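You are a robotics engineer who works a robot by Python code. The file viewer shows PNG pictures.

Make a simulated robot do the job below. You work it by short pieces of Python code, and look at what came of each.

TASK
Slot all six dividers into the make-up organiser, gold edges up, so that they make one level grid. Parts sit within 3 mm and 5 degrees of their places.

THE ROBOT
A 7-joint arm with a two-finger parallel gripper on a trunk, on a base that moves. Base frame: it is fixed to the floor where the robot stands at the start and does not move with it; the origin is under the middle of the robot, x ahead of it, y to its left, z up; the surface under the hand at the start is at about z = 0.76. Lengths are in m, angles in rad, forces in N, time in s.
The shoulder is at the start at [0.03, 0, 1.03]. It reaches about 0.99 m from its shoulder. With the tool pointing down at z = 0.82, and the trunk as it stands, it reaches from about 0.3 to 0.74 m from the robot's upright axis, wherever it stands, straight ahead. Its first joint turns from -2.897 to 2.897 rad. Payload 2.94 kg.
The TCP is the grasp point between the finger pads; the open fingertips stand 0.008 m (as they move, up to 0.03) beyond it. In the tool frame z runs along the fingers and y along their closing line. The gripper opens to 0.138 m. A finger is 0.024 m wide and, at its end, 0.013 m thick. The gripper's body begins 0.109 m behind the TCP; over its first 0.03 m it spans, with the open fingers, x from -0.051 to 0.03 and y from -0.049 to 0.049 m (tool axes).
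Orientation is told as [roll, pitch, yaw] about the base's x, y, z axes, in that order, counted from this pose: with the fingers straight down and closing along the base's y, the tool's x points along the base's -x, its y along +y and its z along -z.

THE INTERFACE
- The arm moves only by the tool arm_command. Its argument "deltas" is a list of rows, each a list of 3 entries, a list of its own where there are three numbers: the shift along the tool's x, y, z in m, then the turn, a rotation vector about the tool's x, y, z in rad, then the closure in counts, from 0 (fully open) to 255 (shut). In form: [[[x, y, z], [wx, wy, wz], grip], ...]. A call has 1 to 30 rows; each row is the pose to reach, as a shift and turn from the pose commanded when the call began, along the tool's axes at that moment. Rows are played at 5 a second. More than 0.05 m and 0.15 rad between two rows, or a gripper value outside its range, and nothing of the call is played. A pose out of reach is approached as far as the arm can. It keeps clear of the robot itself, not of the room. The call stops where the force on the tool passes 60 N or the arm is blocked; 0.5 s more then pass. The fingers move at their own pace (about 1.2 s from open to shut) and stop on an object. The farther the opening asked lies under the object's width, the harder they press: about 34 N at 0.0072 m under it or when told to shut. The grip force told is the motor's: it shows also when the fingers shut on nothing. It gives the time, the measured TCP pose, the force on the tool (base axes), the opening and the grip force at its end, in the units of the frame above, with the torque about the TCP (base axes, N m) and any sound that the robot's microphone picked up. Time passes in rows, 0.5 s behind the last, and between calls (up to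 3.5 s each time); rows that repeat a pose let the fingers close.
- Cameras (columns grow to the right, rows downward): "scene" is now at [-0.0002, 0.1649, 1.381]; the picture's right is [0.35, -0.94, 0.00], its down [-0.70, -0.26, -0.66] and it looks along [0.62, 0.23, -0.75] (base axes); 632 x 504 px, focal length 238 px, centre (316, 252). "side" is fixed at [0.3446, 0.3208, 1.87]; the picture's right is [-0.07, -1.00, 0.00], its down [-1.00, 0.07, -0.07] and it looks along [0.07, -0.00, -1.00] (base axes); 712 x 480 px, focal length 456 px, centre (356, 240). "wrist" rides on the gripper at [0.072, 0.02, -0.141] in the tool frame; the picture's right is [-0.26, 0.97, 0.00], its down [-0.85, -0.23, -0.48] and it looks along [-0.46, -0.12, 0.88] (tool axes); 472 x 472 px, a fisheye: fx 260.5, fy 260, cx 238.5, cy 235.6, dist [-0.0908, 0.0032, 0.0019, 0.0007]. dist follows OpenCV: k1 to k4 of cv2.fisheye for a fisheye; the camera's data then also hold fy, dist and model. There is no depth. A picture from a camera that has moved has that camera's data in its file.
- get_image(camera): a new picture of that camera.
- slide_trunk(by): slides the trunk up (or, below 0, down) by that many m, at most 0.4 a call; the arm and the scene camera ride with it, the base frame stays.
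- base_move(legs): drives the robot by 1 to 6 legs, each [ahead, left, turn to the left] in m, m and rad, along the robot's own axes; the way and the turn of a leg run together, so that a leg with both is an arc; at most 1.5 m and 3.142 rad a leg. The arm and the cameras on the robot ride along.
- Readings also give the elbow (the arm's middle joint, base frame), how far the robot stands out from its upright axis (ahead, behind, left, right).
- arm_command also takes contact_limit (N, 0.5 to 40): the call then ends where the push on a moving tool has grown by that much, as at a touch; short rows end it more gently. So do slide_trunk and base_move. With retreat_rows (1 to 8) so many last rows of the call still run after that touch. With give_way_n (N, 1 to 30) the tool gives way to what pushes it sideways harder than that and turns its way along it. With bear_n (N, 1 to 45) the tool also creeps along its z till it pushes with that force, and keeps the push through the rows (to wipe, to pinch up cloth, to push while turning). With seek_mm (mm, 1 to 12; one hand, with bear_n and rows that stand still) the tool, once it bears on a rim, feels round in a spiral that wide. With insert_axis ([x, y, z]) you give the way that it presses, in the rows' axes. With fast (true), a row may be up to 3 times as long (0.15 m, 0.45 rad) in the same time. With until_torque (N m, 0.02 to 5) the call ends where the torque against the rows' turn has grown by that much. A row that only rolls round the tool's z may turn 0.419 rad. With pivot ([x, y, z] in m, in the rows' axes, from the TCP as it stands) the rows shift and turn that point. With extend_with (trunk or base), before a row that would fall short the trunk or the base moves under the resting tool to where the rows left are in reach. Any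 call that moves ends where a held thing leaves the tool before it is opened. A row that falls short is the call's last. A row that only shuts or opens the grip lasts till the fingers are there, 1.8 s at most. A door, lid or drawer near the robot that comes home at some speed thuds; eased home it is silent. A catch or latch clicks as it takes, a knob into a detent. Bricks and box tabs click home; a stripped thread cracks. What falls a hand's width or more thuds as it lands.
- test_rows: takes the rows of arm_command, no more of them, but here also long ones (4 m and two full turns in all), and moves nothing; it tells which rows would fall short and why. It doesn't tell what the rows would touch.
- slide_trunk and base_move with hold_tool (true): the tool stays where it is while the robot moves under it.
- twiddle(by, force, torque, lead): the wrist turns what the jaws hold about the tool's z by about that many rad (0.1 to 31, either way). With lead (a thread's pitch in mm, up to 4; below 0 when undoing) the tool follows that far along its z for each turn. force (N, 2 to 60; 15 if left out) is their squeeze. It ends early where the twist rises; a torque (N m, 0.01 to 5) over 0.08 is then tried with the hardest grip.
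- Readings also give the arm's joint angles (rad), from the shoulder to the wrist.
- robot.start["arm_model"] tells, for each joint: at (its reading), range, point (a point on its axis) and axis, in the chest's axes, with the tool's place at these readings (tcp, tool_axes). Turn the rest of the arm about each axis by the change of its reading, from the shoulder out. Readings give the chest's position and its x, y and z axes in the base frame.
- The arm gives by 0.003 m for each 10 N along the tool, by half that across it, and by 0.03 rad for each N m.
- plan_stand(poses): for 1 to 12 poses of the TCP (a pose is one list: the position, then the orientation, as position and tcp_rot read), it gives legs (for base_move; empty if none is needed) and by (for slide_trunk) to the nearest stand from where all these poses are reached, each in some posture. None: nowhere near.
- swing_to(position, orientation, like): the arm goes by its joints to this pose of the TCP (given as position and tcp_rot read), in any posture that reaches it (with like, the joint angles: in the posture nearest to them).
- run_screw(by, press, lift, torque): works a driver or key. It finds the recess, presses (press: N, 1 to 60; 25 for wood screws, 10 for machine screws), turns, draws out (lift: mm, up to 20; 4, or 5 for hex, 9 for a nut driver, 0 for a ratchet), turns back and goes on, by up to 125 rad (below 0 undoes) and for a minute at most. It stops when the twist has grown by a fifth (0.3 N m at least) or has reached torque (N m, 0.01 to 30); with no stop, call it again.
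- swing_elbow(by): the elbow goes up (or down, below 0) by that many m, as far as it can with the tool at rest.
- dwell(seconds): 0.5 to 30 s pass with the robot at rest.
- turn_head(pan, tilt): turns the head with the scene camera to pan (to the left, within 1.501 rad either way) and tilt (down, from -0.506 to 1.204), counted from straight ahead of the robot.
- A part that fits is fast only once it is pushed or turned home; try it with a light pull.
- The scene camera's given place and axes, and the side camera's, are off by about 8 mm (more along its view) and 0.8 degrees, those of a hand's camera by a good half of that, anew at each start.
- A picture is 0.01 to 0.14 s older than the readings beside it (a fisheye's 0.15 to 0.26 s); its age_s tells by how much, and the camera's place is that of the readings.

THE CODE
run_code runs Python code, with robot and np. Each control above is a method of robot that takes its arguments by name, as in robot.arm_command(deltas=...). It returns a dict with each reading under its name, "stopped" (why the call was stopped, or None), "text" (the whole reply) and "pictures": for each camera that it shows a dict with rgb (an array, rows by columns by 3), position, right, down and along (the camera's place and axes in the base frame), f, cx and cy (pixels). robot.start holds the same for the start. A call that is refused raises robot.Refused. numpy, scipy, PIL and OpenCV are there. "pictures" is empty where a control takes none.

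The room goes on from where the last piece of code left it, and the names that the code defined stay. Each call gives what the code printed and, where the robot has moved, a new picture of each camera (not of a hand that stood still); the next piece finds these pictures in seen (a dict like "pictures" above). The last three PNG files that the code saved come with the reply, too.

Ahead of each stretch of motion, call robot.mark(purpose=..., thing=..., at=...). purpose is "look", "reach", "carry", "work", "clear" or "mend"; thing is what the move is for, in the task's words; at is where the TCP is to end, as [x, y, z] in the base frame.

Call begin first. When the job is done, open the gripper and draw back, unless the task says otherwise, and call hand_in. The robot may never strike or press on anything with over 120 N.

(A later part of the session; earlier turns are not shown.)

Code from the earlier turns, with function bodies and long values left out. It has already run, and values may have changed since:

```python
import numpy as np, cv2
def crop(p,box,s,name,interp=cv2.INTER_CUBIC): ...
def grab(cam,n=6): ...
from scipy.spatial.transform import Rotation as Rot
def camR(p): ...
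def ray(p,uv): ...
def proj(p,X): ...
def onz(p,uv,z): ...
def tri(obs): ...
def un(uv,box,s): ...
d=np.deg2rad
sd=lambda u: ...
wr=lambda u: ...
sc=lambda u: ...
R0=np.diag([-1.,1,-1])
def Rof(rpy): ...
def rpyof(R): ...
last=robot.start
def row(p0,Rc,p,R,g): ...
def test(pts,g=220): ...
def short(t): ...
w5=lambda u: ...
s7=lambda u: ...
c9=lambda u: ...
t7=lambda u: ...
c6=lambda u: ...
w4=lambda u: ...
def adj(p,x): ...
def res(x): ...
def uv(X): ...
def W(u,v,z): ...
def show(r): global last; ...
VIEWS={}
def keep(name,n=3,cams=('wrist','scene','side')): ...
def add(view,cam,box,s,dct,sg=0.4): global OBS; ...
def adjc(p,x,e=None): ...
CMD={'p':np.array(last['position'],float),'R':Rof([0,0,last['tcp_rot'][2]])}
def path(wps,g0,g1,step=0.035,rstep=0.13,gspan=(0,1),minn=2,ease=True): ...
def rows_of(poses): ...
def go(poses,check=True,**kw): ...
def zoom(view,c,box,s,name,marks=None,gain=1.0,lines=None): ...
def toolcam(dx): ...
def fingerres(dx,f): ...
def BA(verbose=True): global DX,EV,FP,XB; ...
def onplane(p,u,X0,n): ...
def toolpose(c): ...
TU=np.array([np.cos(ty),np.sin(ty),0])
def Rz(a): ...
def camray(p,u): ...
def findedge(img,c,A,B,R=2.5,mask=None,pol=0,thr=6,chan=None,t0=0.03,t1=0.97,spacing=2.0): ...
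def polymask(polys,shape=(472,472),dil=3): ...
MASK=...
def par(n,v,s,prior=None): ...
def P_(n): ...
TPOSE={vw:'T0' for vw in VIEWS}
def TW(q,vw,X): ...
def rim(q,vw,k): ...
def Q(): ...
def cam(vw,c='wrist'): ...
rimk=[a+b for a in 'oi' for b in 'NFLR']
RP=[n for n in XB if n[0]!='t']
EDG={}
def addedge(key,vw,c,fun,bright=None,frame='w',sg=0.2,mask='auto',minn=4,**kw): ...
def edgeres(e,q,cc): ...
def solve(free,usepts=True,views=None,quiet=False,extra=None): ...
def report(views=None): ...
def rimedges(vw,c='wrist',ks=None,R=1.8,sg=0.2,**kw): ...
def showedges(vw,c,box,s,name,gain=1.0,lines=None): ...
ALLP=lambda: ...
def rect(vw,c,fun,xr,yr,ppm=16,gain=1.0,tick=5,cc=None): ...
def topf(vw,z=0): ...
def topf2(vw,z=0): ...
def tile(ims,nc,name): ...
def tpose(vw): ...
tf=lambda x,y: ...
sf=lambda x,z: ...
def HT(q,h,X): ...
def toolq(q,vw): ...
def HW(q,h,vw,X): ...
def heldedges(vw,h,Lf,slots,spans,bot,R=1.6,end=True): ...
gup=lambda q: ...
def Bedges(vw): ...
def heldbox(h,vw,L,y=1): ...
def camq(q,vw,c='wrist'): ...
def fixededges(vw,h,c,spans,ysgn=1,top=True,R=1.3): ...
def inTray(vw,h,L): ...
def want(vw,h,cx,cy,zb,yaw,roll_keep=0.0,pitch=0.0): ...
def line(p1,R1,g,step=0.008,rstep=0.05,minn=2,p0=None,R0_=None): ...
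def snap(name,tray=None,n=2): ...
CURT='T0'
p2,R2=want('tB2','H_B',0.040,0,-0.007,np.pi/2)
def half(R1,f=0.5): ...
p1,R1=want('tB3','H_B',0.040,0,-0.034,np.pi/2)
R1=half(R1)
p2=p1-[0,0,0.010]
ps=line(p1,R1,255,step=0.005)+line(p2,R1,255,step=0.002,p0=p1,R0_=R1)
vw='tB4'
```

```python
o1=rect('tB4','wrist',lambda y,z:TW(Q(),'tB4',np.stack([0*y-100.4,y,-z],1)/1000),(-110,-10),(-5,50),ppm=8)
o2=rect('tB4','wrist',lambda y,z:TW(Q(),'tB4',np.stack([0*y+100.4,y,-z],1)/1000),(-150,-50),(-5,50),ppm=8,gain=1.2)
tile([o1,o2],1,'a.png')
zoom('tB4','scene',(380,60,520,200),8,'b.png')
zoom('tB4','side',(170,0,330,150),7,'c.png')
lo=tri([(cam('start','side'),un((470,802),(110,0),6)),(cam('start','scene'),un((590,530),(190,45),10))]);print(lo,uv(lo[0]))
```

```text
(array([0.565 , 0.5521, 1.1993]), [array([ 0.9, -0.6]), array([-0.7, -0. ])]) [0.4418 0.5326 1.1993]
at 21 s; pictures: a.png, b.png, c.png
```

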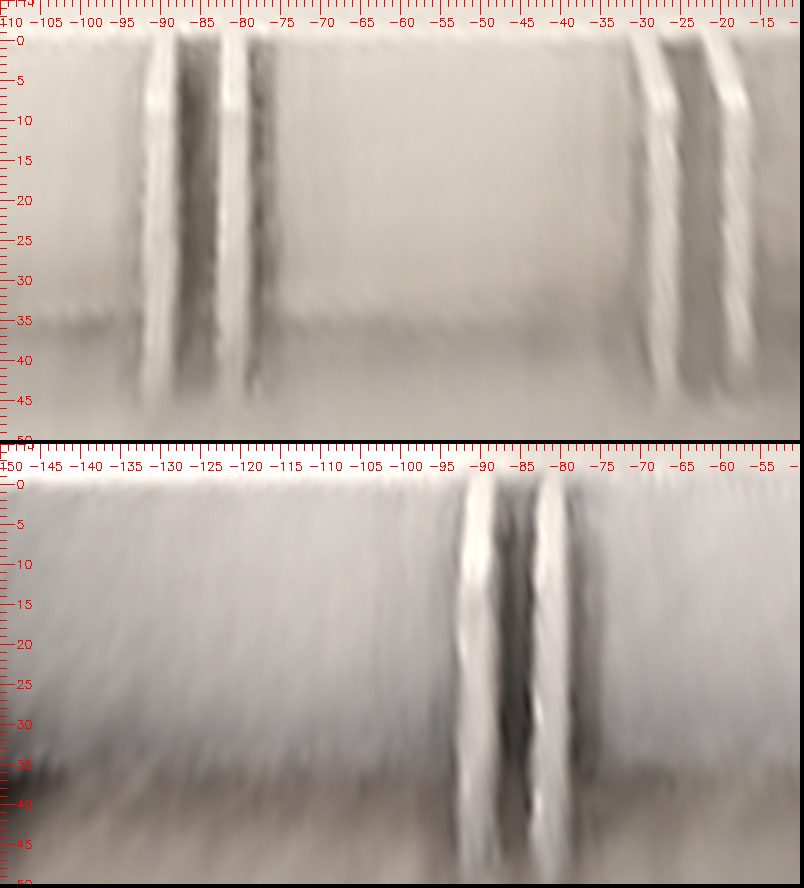

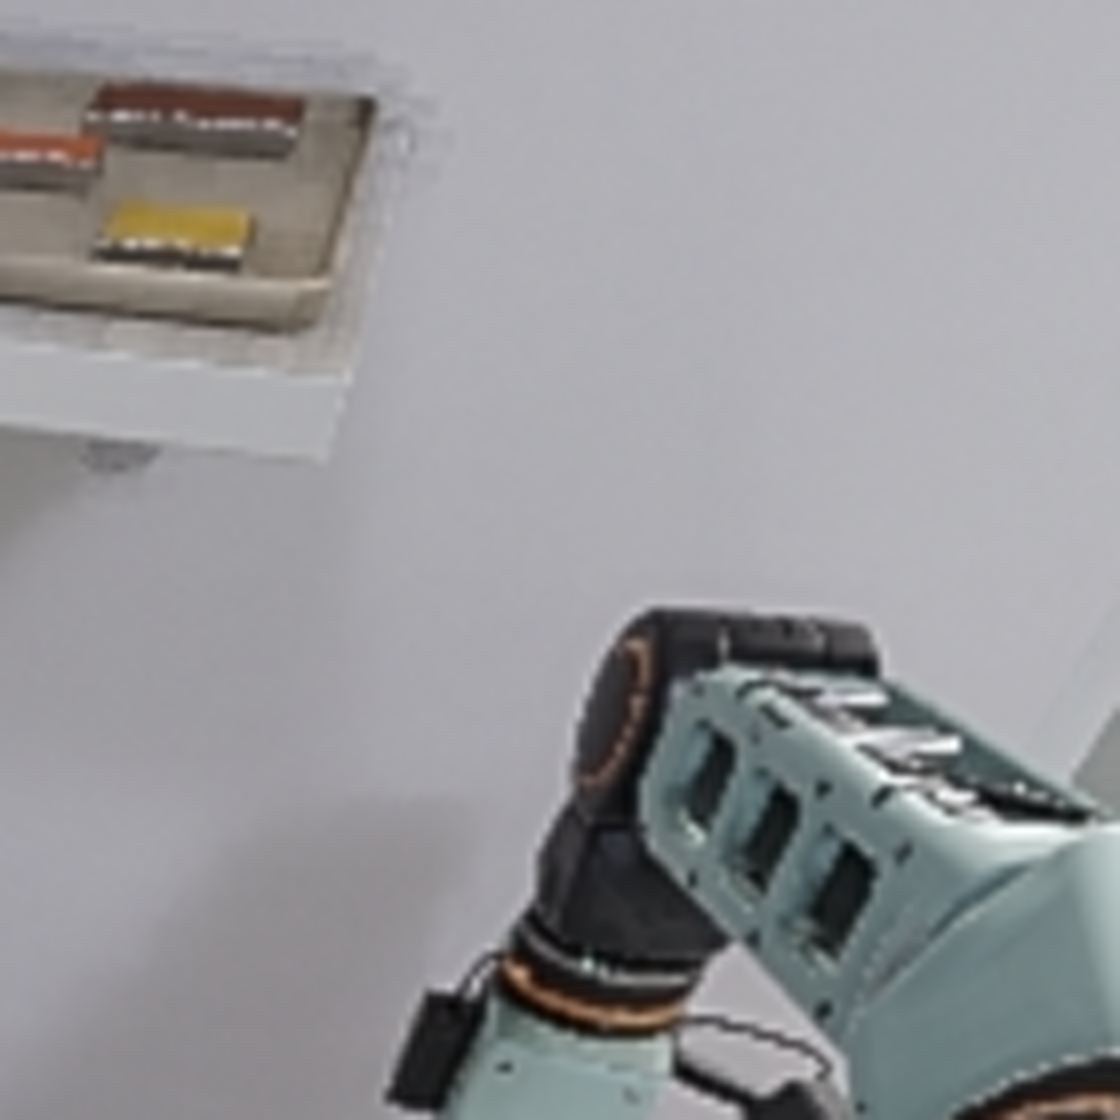

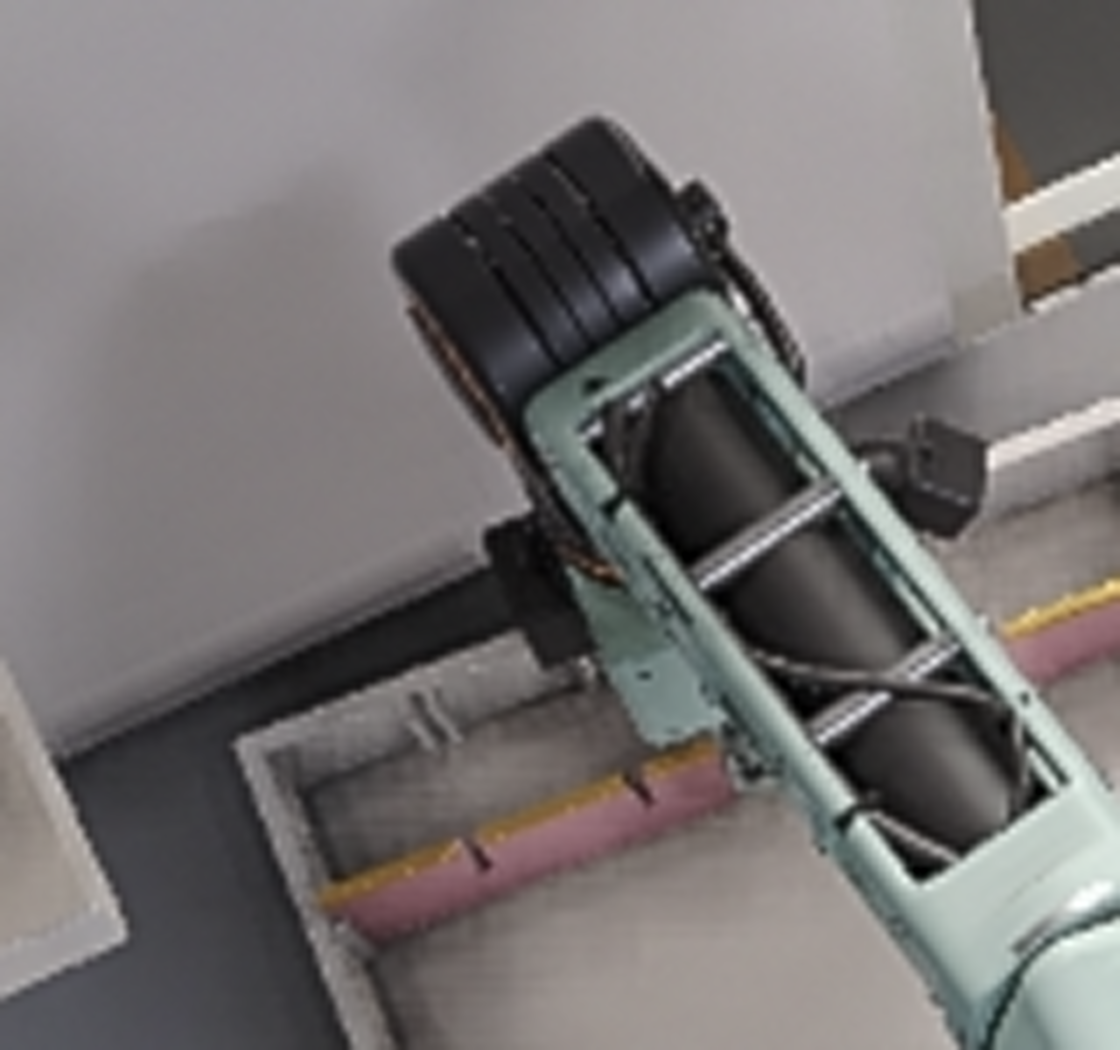

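```python
CMD['p']=VIEWS['tB3']['cmd'][0]*0+np.array([p1[0],p1[1],last['position'][2]]); CMD['R']=R1
p0=CMD['p'].copy(); e0=rpyof(CMD['R'])
c3=(P_('p_3L')+P_('p_3R'))/2; y3=d(113.5); print(c3,uv(c3))
robot.mark(purpose='clear',thing='long divider with four upward slots',at=list(map(float,p0+[0,0,0.05])))
ps=[(p0,CMD['R'],215)]+line(p0+[0,0,0.045],CMD['R'],215,step=0.016)
r=go(ps); snap('rB')
p0=CMD['p'].copy(); tgt=np.array([c3[0],c3[1],0.878+0.11])
robot.mark(purpose='reach',thing='short divider with one down and one up slot',at=[float(c3[0]),float(c3[1]),0.878])
r=go(path([(p0-0.08*TU+[0,0,0.035],[0,0,e0[2]]),(tgt,[0,0,y3])],215,212,step=0.04))
r=robot.slide_trunk(by=-0.11); show(r); CMD['p']=CMD['p']+[0,0,-0.11]; print('meas-cmd',(np.array(r['position'])-CMD['p'])*1000)
snap('h3')
zoom('h3','wrist',(0,0,472,400),2.5,'a.png',{n:P_('p_'+n) for n in RP},1.1)
zoom('rB','wrist',(60,0,420,360),3,'b.png')
```

```text
[0.3236 0.3629 0.8155] [0.148  0.4446 0.8155]
t 22.4 stopped None 
 pos [0.7511 0.4725 0.8671] uv [0.586  0.3906 0.8671] rpy deg [  0.86  -0.46 108.06] 
 F [1.1, -0.5, -0.2] M [0.0, 0.01, 0.01] open 0.022 grip 0.1 
 q [0.127, 1.176, 0.559, 0.56, -0.503, 1.492, -1.353] elbow uv [0.241  0.3474 1.1409] 
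 chest [0.0867, 0.1953, 1.0302] [-0.1337  0.3749  1.0302] base [0.0912, 0.1959, 0.377]
 > joints allow a turn about the tool's z of: [4.538, -1.745]
 rows 4 meas-cmd mm [ 0.1836 -3.8049 -0.    ] deg [-0.07  0.18 -0.13]
t 26.5 stopped None 
 pos [0.3222 0.3626 0.9878] uv [0.1466 0.4448 0.9878] rpy deg [ -0.17  -0.06 113.5 ] 
 F [0.1, 1.2, -0.6] M [0.01, -0.04, 0.03] open 0.022 grip 0.1 
 q [-0.133, -0.293, 0.112, 2.321, 0.035, 1.108, -1.384] elbow uv [-0.1745  0.3668  1.3848] 
 chest [0.0883, 0.1954, 1.0307] [-0.1322  0.3744  1.0307] base [0.0912, 0.1959, 0.377]
 > joints allow a turn about the tool's z of: [0.0, -1.745]
 rows 14 meas-cmd mm [-1.4094 -0.3249 -0.2   ] deg [ 0.12 -0.13  0.  ]
t 28.4 stopped None 
 pos [0.3239 0.3615 0.8791] uv [0.1478 0.4431 0.8791] rpy deg [  0.11  -0.06 113.5 ] 
 F [0.4, -0.7, -0.4] M [0.0, 0.04, 0.02] open 0.022 grip 0.1 
 q [-0.155, -0.29, 0.091, 2.316, 0.03, 1.115, -1.379] elbow uv [-0.1733  0.3667  1.2762] 
 chest [0.0876, 0.196, 0.9197] [-0.1326  0.3753  0.9197] base [0.0912, 0.1959, 0.377]
meas-cmd [ 0.2906 -1.4249  1.1   ]
at 28 s; pictures: scene, wrist, side, a.png, b.png
```

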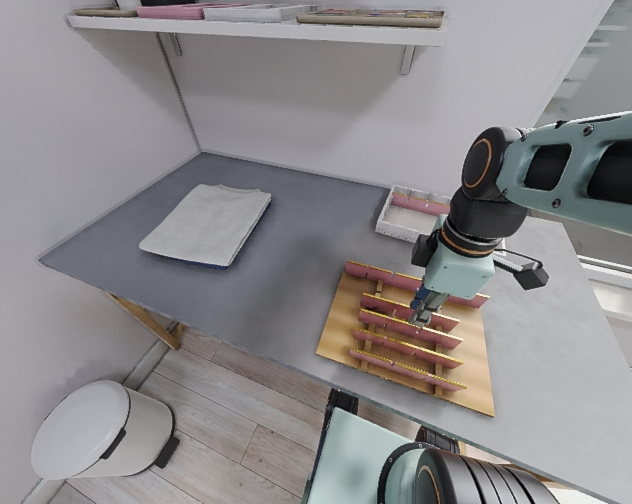

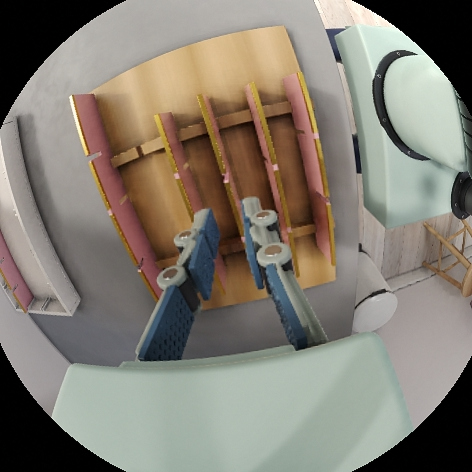

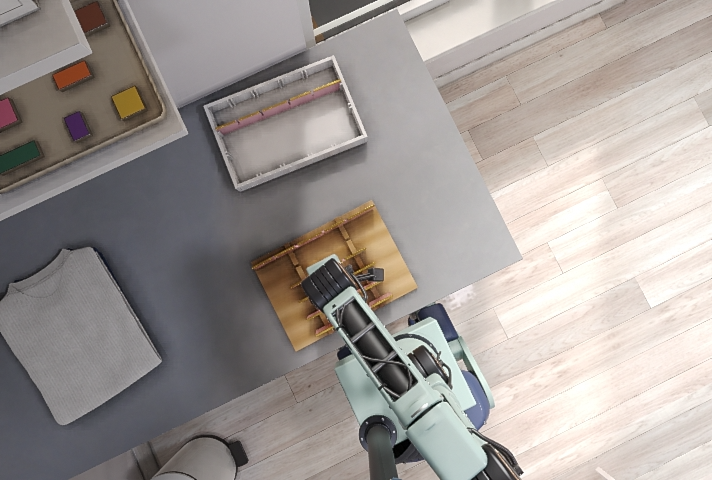

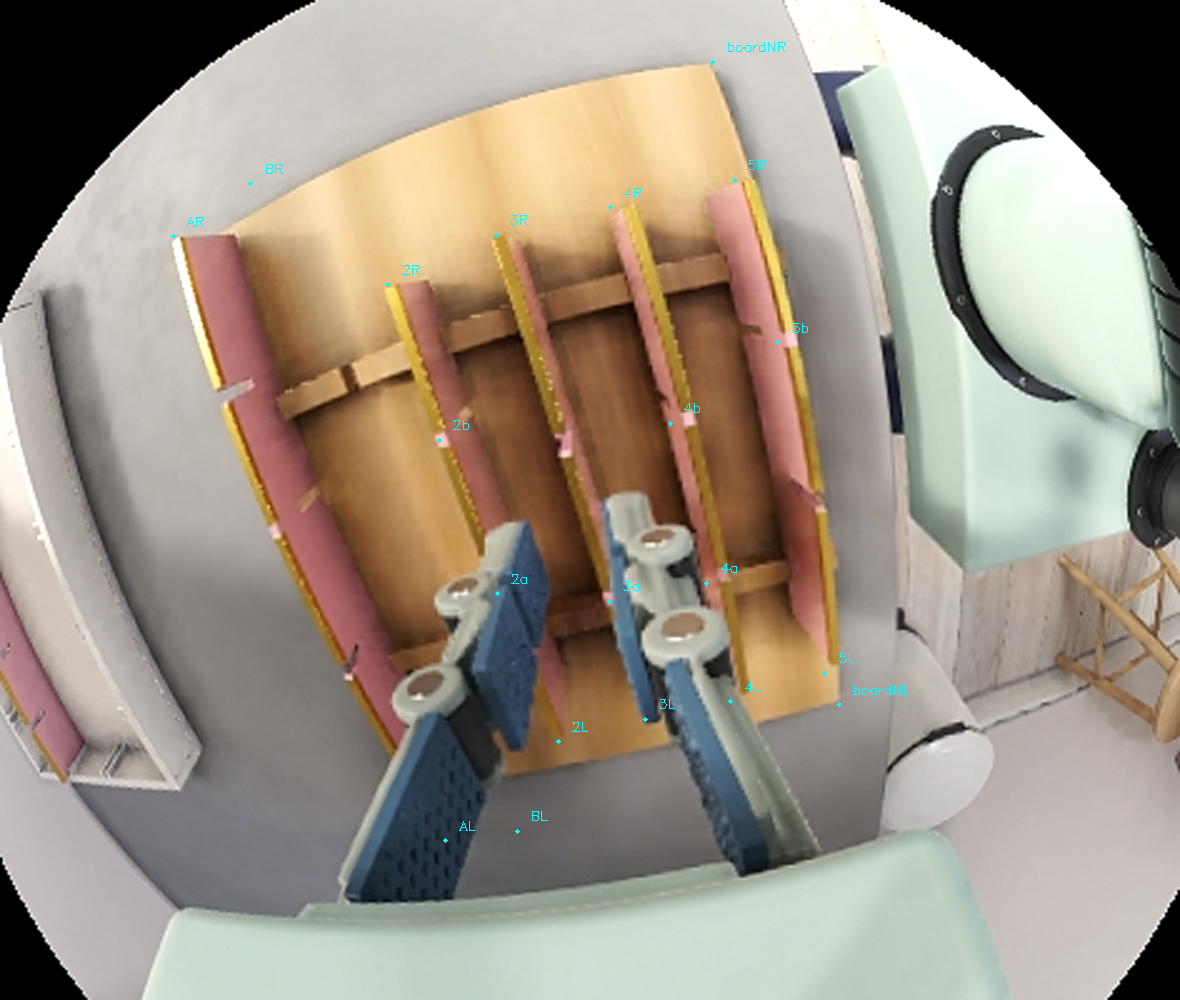

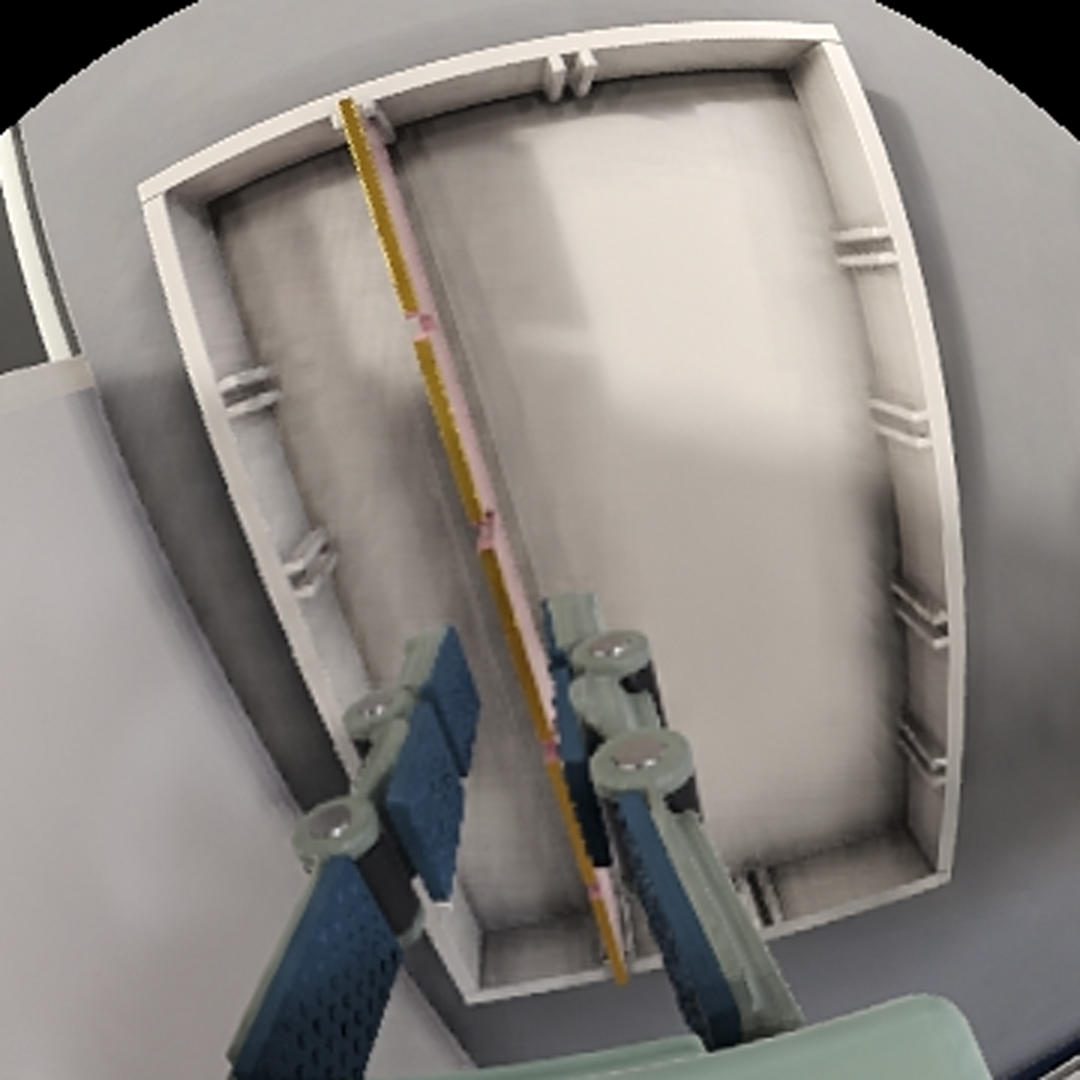

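```python
RN=np.array([np.cos(d(23.5)),np.sin(d(23.5)),0]); RE=np.array([-RN[1],RN[0],0]); zr=P_('zr')[0]
def rackf(z): return lambda e,n:np.outer(e,RE)/1000+np.outer(n,RN)/1000+[0,0,z]
print([(k,(P_('p_'+k+'L')@RN*1000).round(1),(P_('p_'+k+'R')@RN*1000).round(1),(P_('p_'+k+'L')@RE*1000).round(1),(P_('p_'+k+'R')@RE*1000).round(1)) for k in 'AB2345'])
tile([rect('h3','wrist',rackf(zr),(90,320),(345,575),ppm=5,tick=10)],1,'a.png')
tile([rect('h3','wrist',rackf(0.7654+dz),(115,165),(470,570),ppm=8,tick=10,gain=1.2) for dz in (0.008,0.012,0.016)],3,'b.png')
for z in (0.86,0.90):
  for yw in (100,60,18):
    print(z,yw,short(robot.test_rows(deltas=[row(CMD['p'],CMD['R'],np.array([*CMD['p'][:2],z]),Rof([0,0,d(yw)]),255)])['text']))
```

```text
[('A', np.float64(561.4), np.float64(561.2), np.float64(362.5), np.float64(43.9)), ('B', np.float64(520.4), np.float64(520.7), np.float64(361.9), np.float64(43.2)), ('2', np.float64(480.8), np.float64(481.1), np.float64(306.2), np.float64(107.8)), ('3', np.float64(441.3), np.float64(441.7), np.float64(303.3), np.float64(104.3)), ('4', np.float64(404.3), np.float64(404.4), np.float64(304.6), np.float64(105.4)), ('5', np.float64(361.9), np.float64(362.4), np.float64(302.2), np.float64(103.3))]
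0.86 100 every row is in reach
0.86 60 every row is in reach
0.86 18 every row is in reach
0.9 100 every row is in reach
0.9 60 every row is in reach
0.9 18 every row is in reach
at 28 s; pictures: scene, wrist, side, a.png, b.png
```

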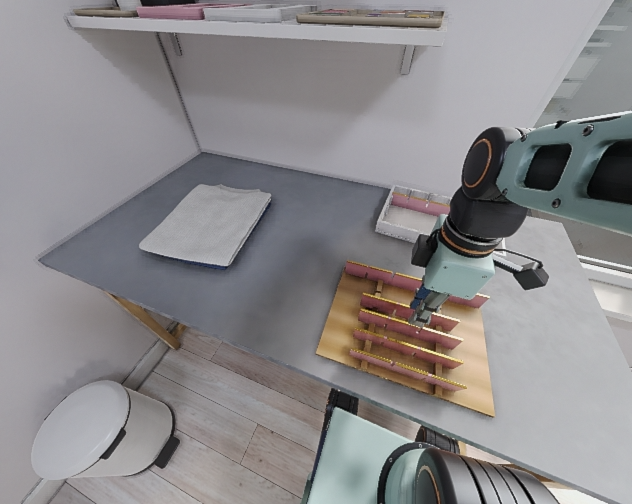

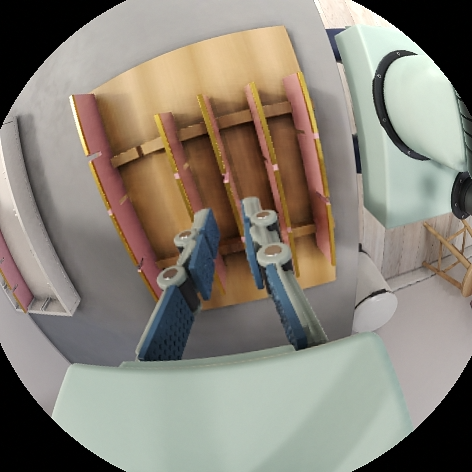

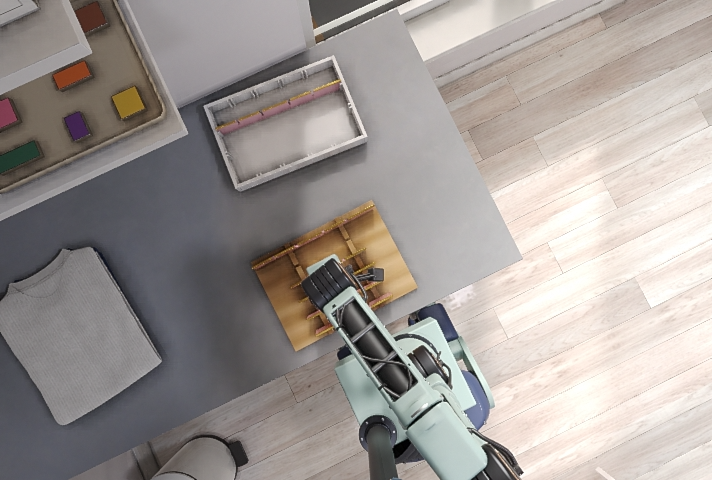

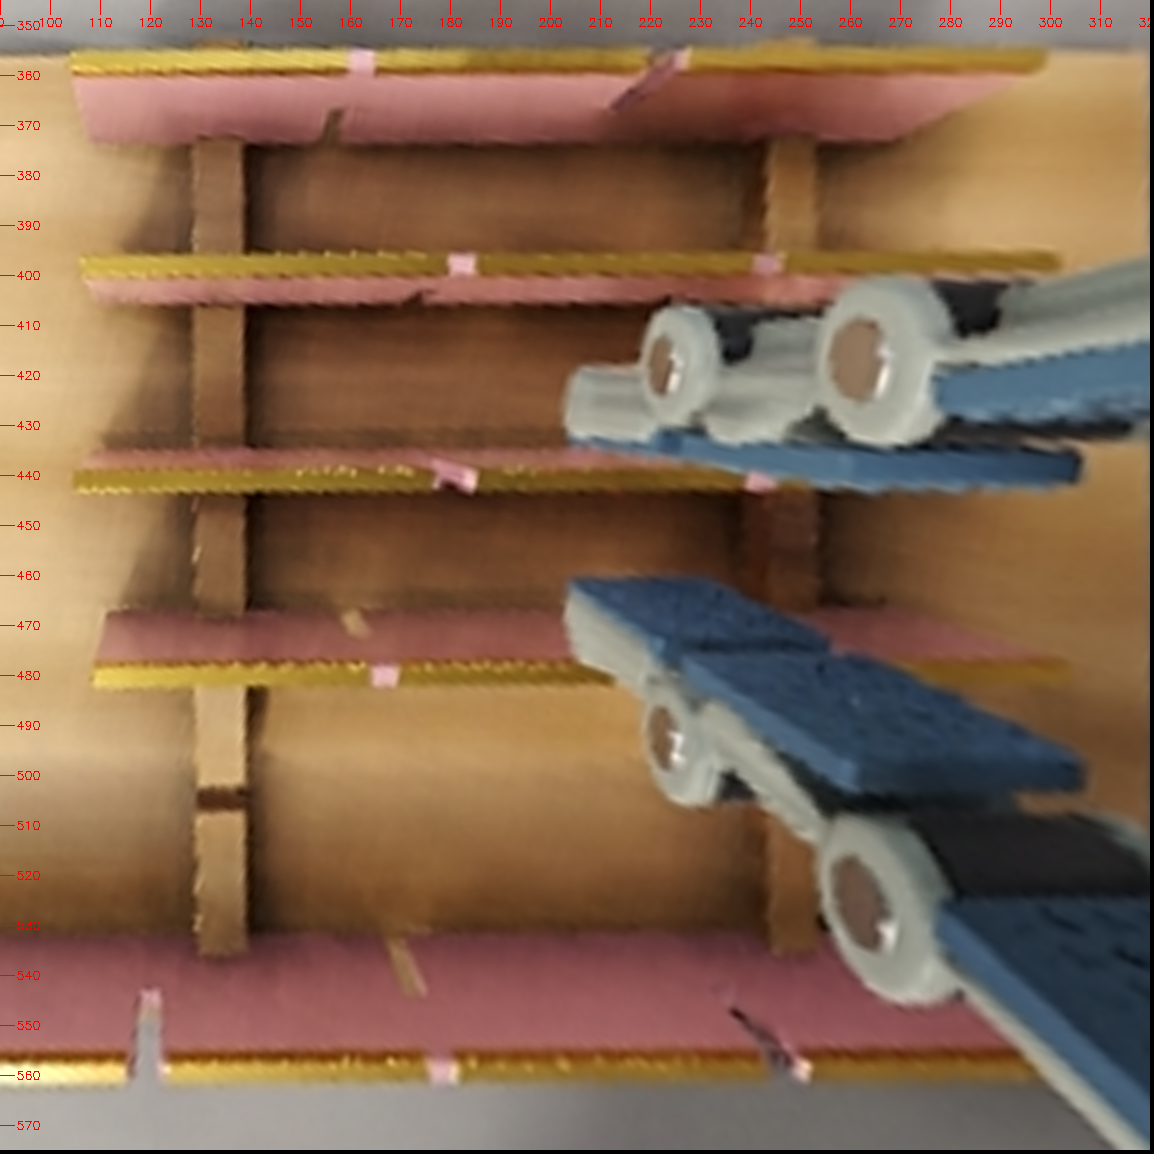

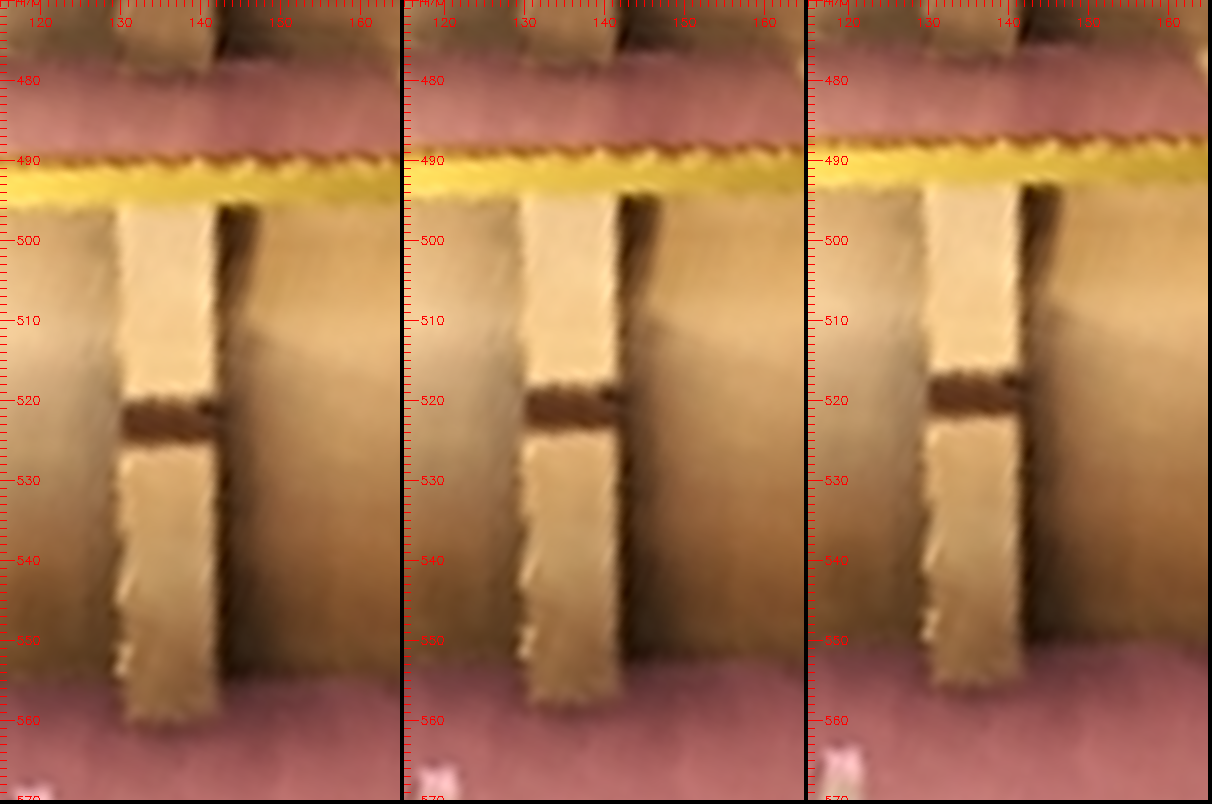

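```python
old=VIEWS['h3']['wrist']; snap('h3'); new=VIEWS['h3']['wrist']
print(old['position'],new['position'],old['age_s'],new['age_s'],np.abs(old['f32']/old['f32'].mean()-new['f32']/new['f32'].mean()).mean())
tile([rect('h3','wrist',rackf(zr),(90,320),(345,575),ppm=5,tick=10)],1,'a.png')
```

```text
[0.3349 0.2884 1.0186] [0.3349 0.2884 1.0186] 0.165 0.165 0.0046723355
at 28 s; pictures: a.png
```

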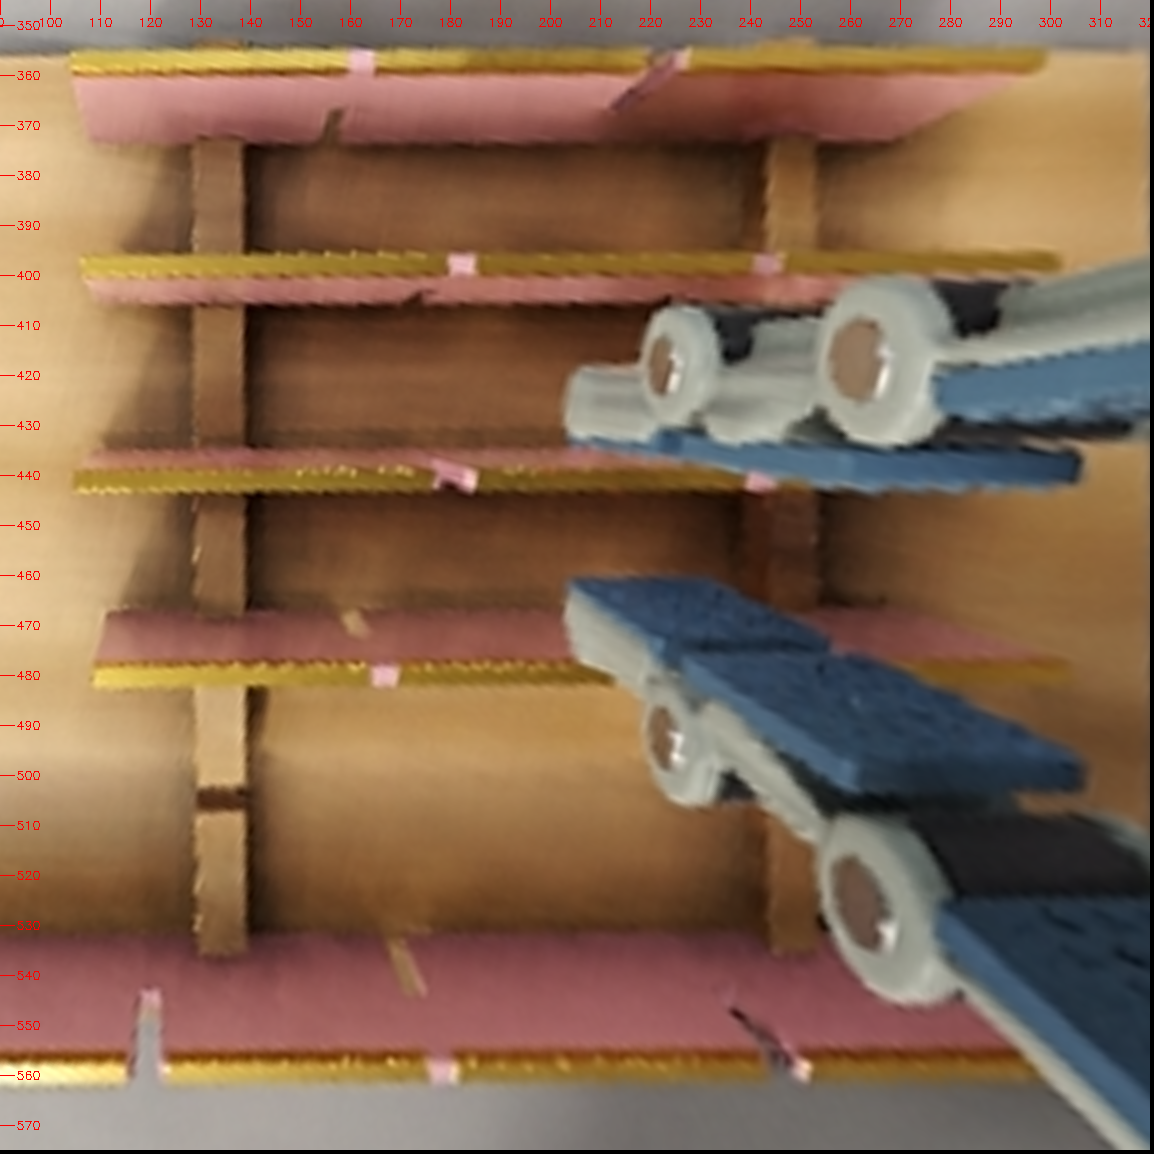

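```python
r=robot.dwell(seconds=0.5); show(r); snap('h3'); new=VIEWS['h3']['wrist']
print(old['position'],new['position'],np.abs(old['f32']/old['f32'].mean()-new['f32']/new['f32'].mean()).mean())
tile([rect('h3','wrist',rackf(zr),(90,320),(345,575),ppm=5,tick=10)],1,'a.png')
```

```text
t 28.9 stopped None 
 pos [0.3238 0.3616 0.8787] uv [0.1477 0.4433 0.8787] rpy deg [  0.11  -0.06 113.5 ] 
 F [-0.5, 0.1, 0.4] M [0.02, -0.04, -0.01] open 0.022 grip 0.1 
 q [-0.155, -0.29, 0.091, 2.318, 0.03, 1.114, -1.379] elbow uv [-0.1733  0.3667  1.2762] 
 chest [0.0876, 0.196, 0.9197] [-0.1326  0.3753  0.9197] base [0.0912, 0.1959, 0.377]
 > mean force: [-0.06, 0.01, 0.02]
[0.3349 0.2884 1.0186] [0.3348 0.2885 1.0182] 0.018629381
at 29 s; pictures: scene, wrist, side, a.png
```

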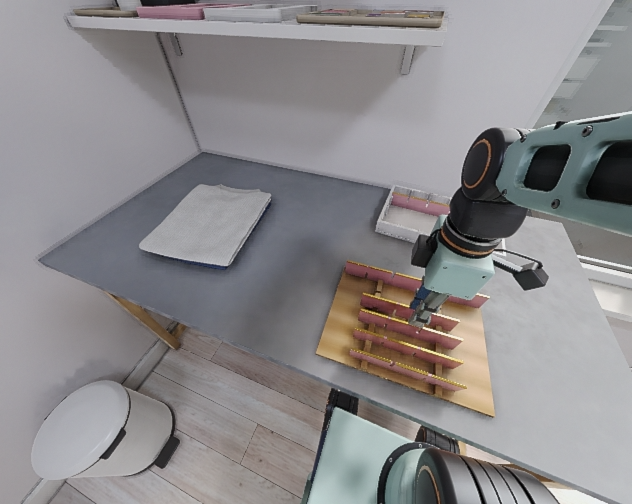

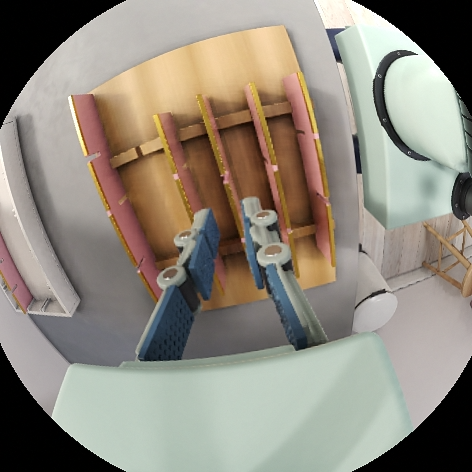

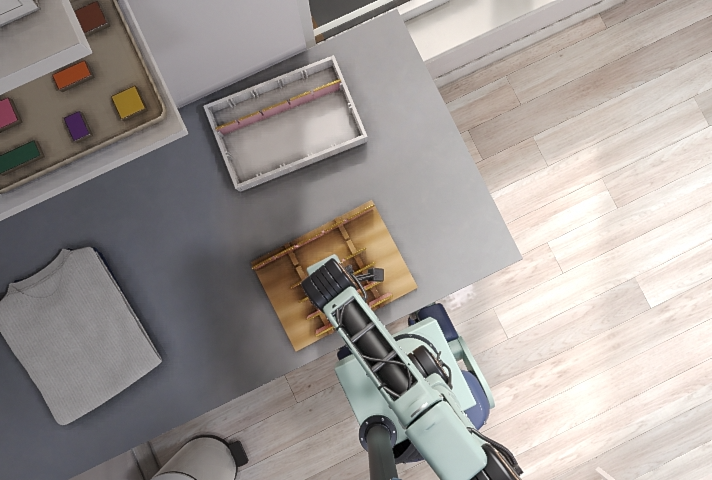

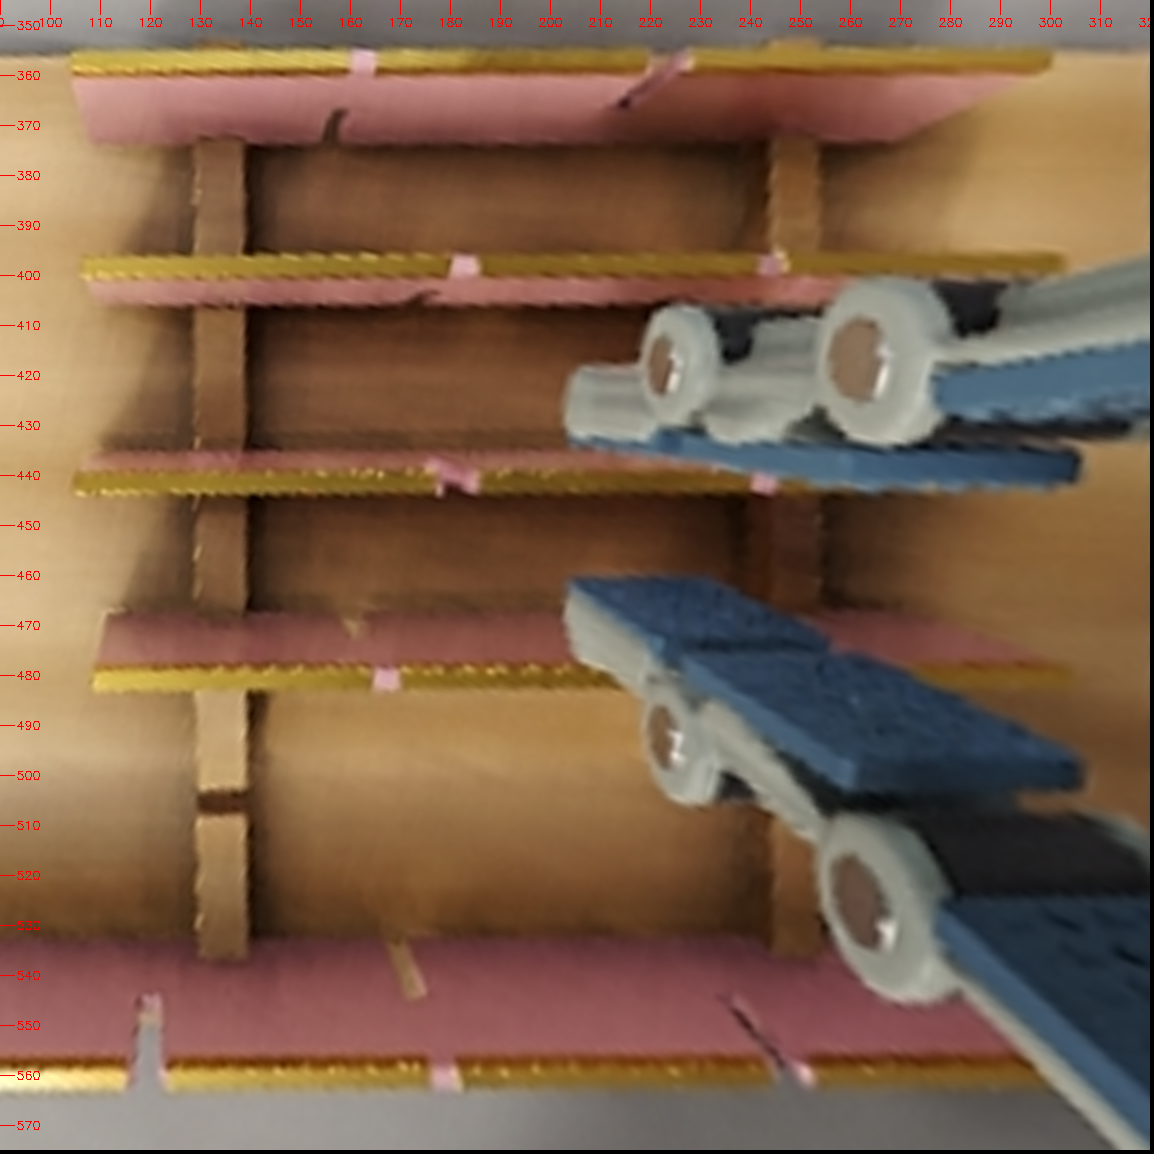

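```python
def grasp(vw,n,e,z,rpy,thing,g0=212,g1=220):
    pe,Re=toolq(Q(),vw); pc,Rc=VIEWS[vw]['cmd']; want_=n*RN+e*RE+[0,0,z]
    tgt=pc+(want_-pe); Rt=half(Rof(rpy)@Re.T@Rc,0.7); print('shift',(tgt-pc)*1000,np.rad2deg(rpyof(Rt)))
    robot.mark(purpose='reach',thing=thing,at=list(map(float,tgt)))
    mid=np.array([tgt[0],tgt[1],tgt[2]+0.04])
    ps=line(mid,Rt,g1,minn=1,step=0.02)+[(tgt+[0,0,dz],Rt,g1) for dz in (0.022,0.008,0.0)]+[(tgt,Rt,255),(tgt,Rt,255)]
    return go(ps)
r=grasp('h3',0.4413,0.204,0.8205,[0,0,d(113.5)],'short divider with one down and one up slot')
snap('g3'); print(toolq(Q(),'g3')[0]@RN,toolq(Q(),'g3')[0]@RE,toolq(Q(),'g3')[0][2],np.rad2deg(rpyof(toolq(Q(),'g3')[1])))
zoom('g3','wrist',(100,60,340,380),3.5,'a.png',None,1.1)
```

```text
shift [ -1.0707   0.4822 -56.9416] [ -0.0771   0.0448 113.494 ]
t 31.0 stopped None 
 pos [0.3239 0.3625 0.8229] uv [0.1481 0.4441 0.8229] rpy deg [  0.11  -0.06 113.5 ] 
 F [-0.9, 0.1, -0.2] M [-0.01, 0.02, 0.0] open 0.0039 grip 31.7 
 q [-0.159, -0.206, 0.094, 2.424, 0.026, 0.923, -1.372] elbow uv [-0.1444  0.3728  1.2796] 
 chest [0.0876, 0.196, 0.9197] [-0.1326  0.3753  0.9197] base [0.0912, 0.1959, 0.377]
 > mean force: [-0.72, 0.25, -0.12]
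 > joints allow a turn about the tool's z of: [0.175, -1.745]
 rows 6 meas-cmd mm [ 1.3613 -0.9071  1.8416] deg [0.02 0.22 0.01]
0.44180553489438795 0.20340577555786787 0.8229221259297754 [  0.1709  -0.0653 113.533 ]
at 31 s; pictures: scene, wrist, side, a.png
```

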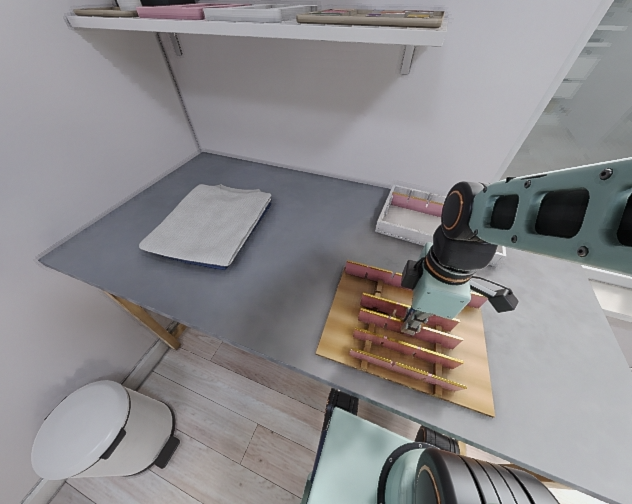

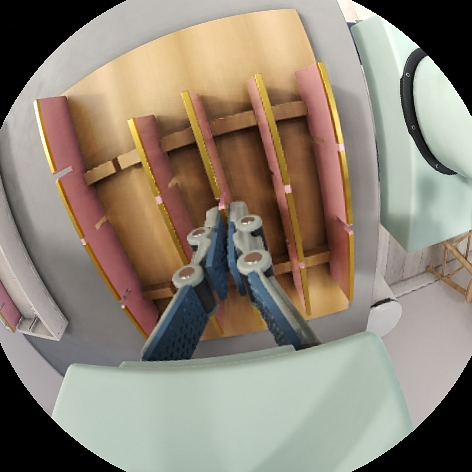

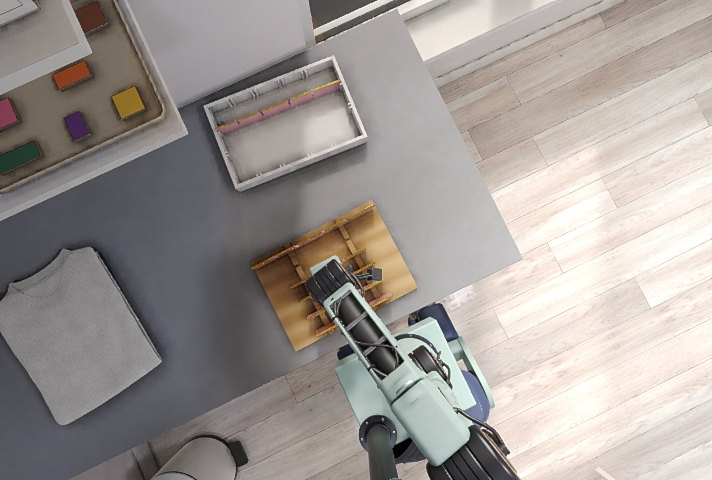

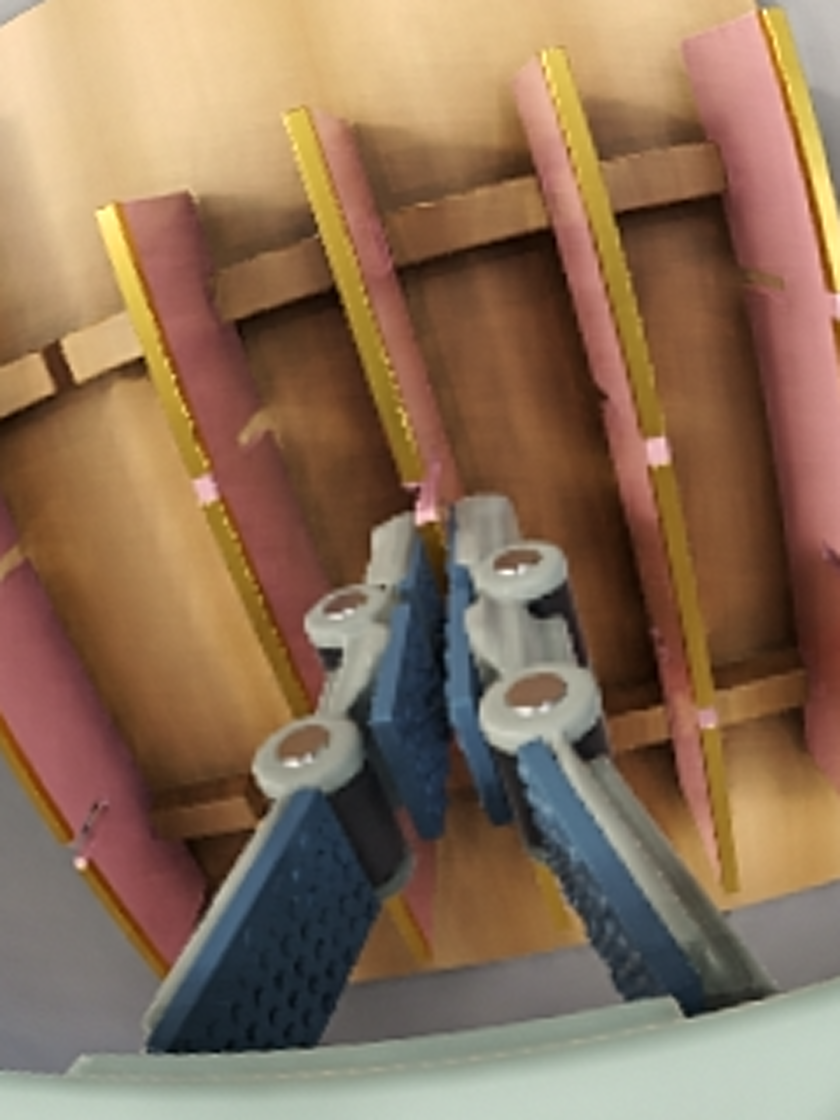

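```python
T=P_('T0'); TU=Rz(T[3])[:,0]; TV=Rz(T[3])[:,1]
def carry(tgt,rpy1,thing,lift=0.066,top=0.012,fwd=0.04):
    p0=CMD['p'].copy(); e0=rpyof(CMD['R']); e1=np.array(rpy1,float); dirv=(tgt-p0)*[1,1,0]; dirv/=np.linalg.norm(dirv); zt=max(p0[2]+lift+0.012,tgt[2]+top)
    robot.mark(purpose='carry',thing=thing,at=list(map(float,tgt)))
    a=p0+fwd*dirv; a[2]=zt; b=tgt-0.04*dirv; b[2]=tgt[2]+top*0.8
    ps=path([(p0+[0,0,0.03],e0),(p0+[0,0,lift],e0),(a,e0+0.06*(e1-e0)),(b,e0+0.93*(e1-e0)),(tgt,e1)],255,255,step=0.032,rstep=0.135)
    return go(ps)
tgt=T[:3]-0.025*TV; tgt[2]=0.884
r=carry(tgt,[0,0,T[3]],'short divider with one down and one up slot')
if r:
    snap('t31'); zoom('t31','wrist',(0,0,472,400),2.6,'a.png',None,1.0,[tuple(rim(Q(),'t31',k)) for k in rimk])
```

```text
t 35.0 stopped None 
 pos [0.7204 0.4365 0.8855] uv [0.5443 0.3683 0.8855] rpy deg [-0.06  0.4  18.33] 
 F [-0.1, 0.2, -0.1] M [0.01, 0.0, -0.01] open 0.0039 grip 31.8 
 q [-0.037, 0.887, -0.133, 0.684, 0.103, 1.583, 0.005] elbow uv [0.2    0.3795 1.1203] 
 chest [0.0875, 0.196, 0.9197] [-0.1327  0.3753  0.9197] base [0.0912, 0.1959, 0.377]
 > joints allow a turn about the tool's z of: [3.142, -3.142]
 rows 18 meas-cmd mm [-1.4305 -1.7392  1.5   ] deg [-0.18  0.36  0.08]
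at 35 s; pictures: scene, wrist, side, a.png
```

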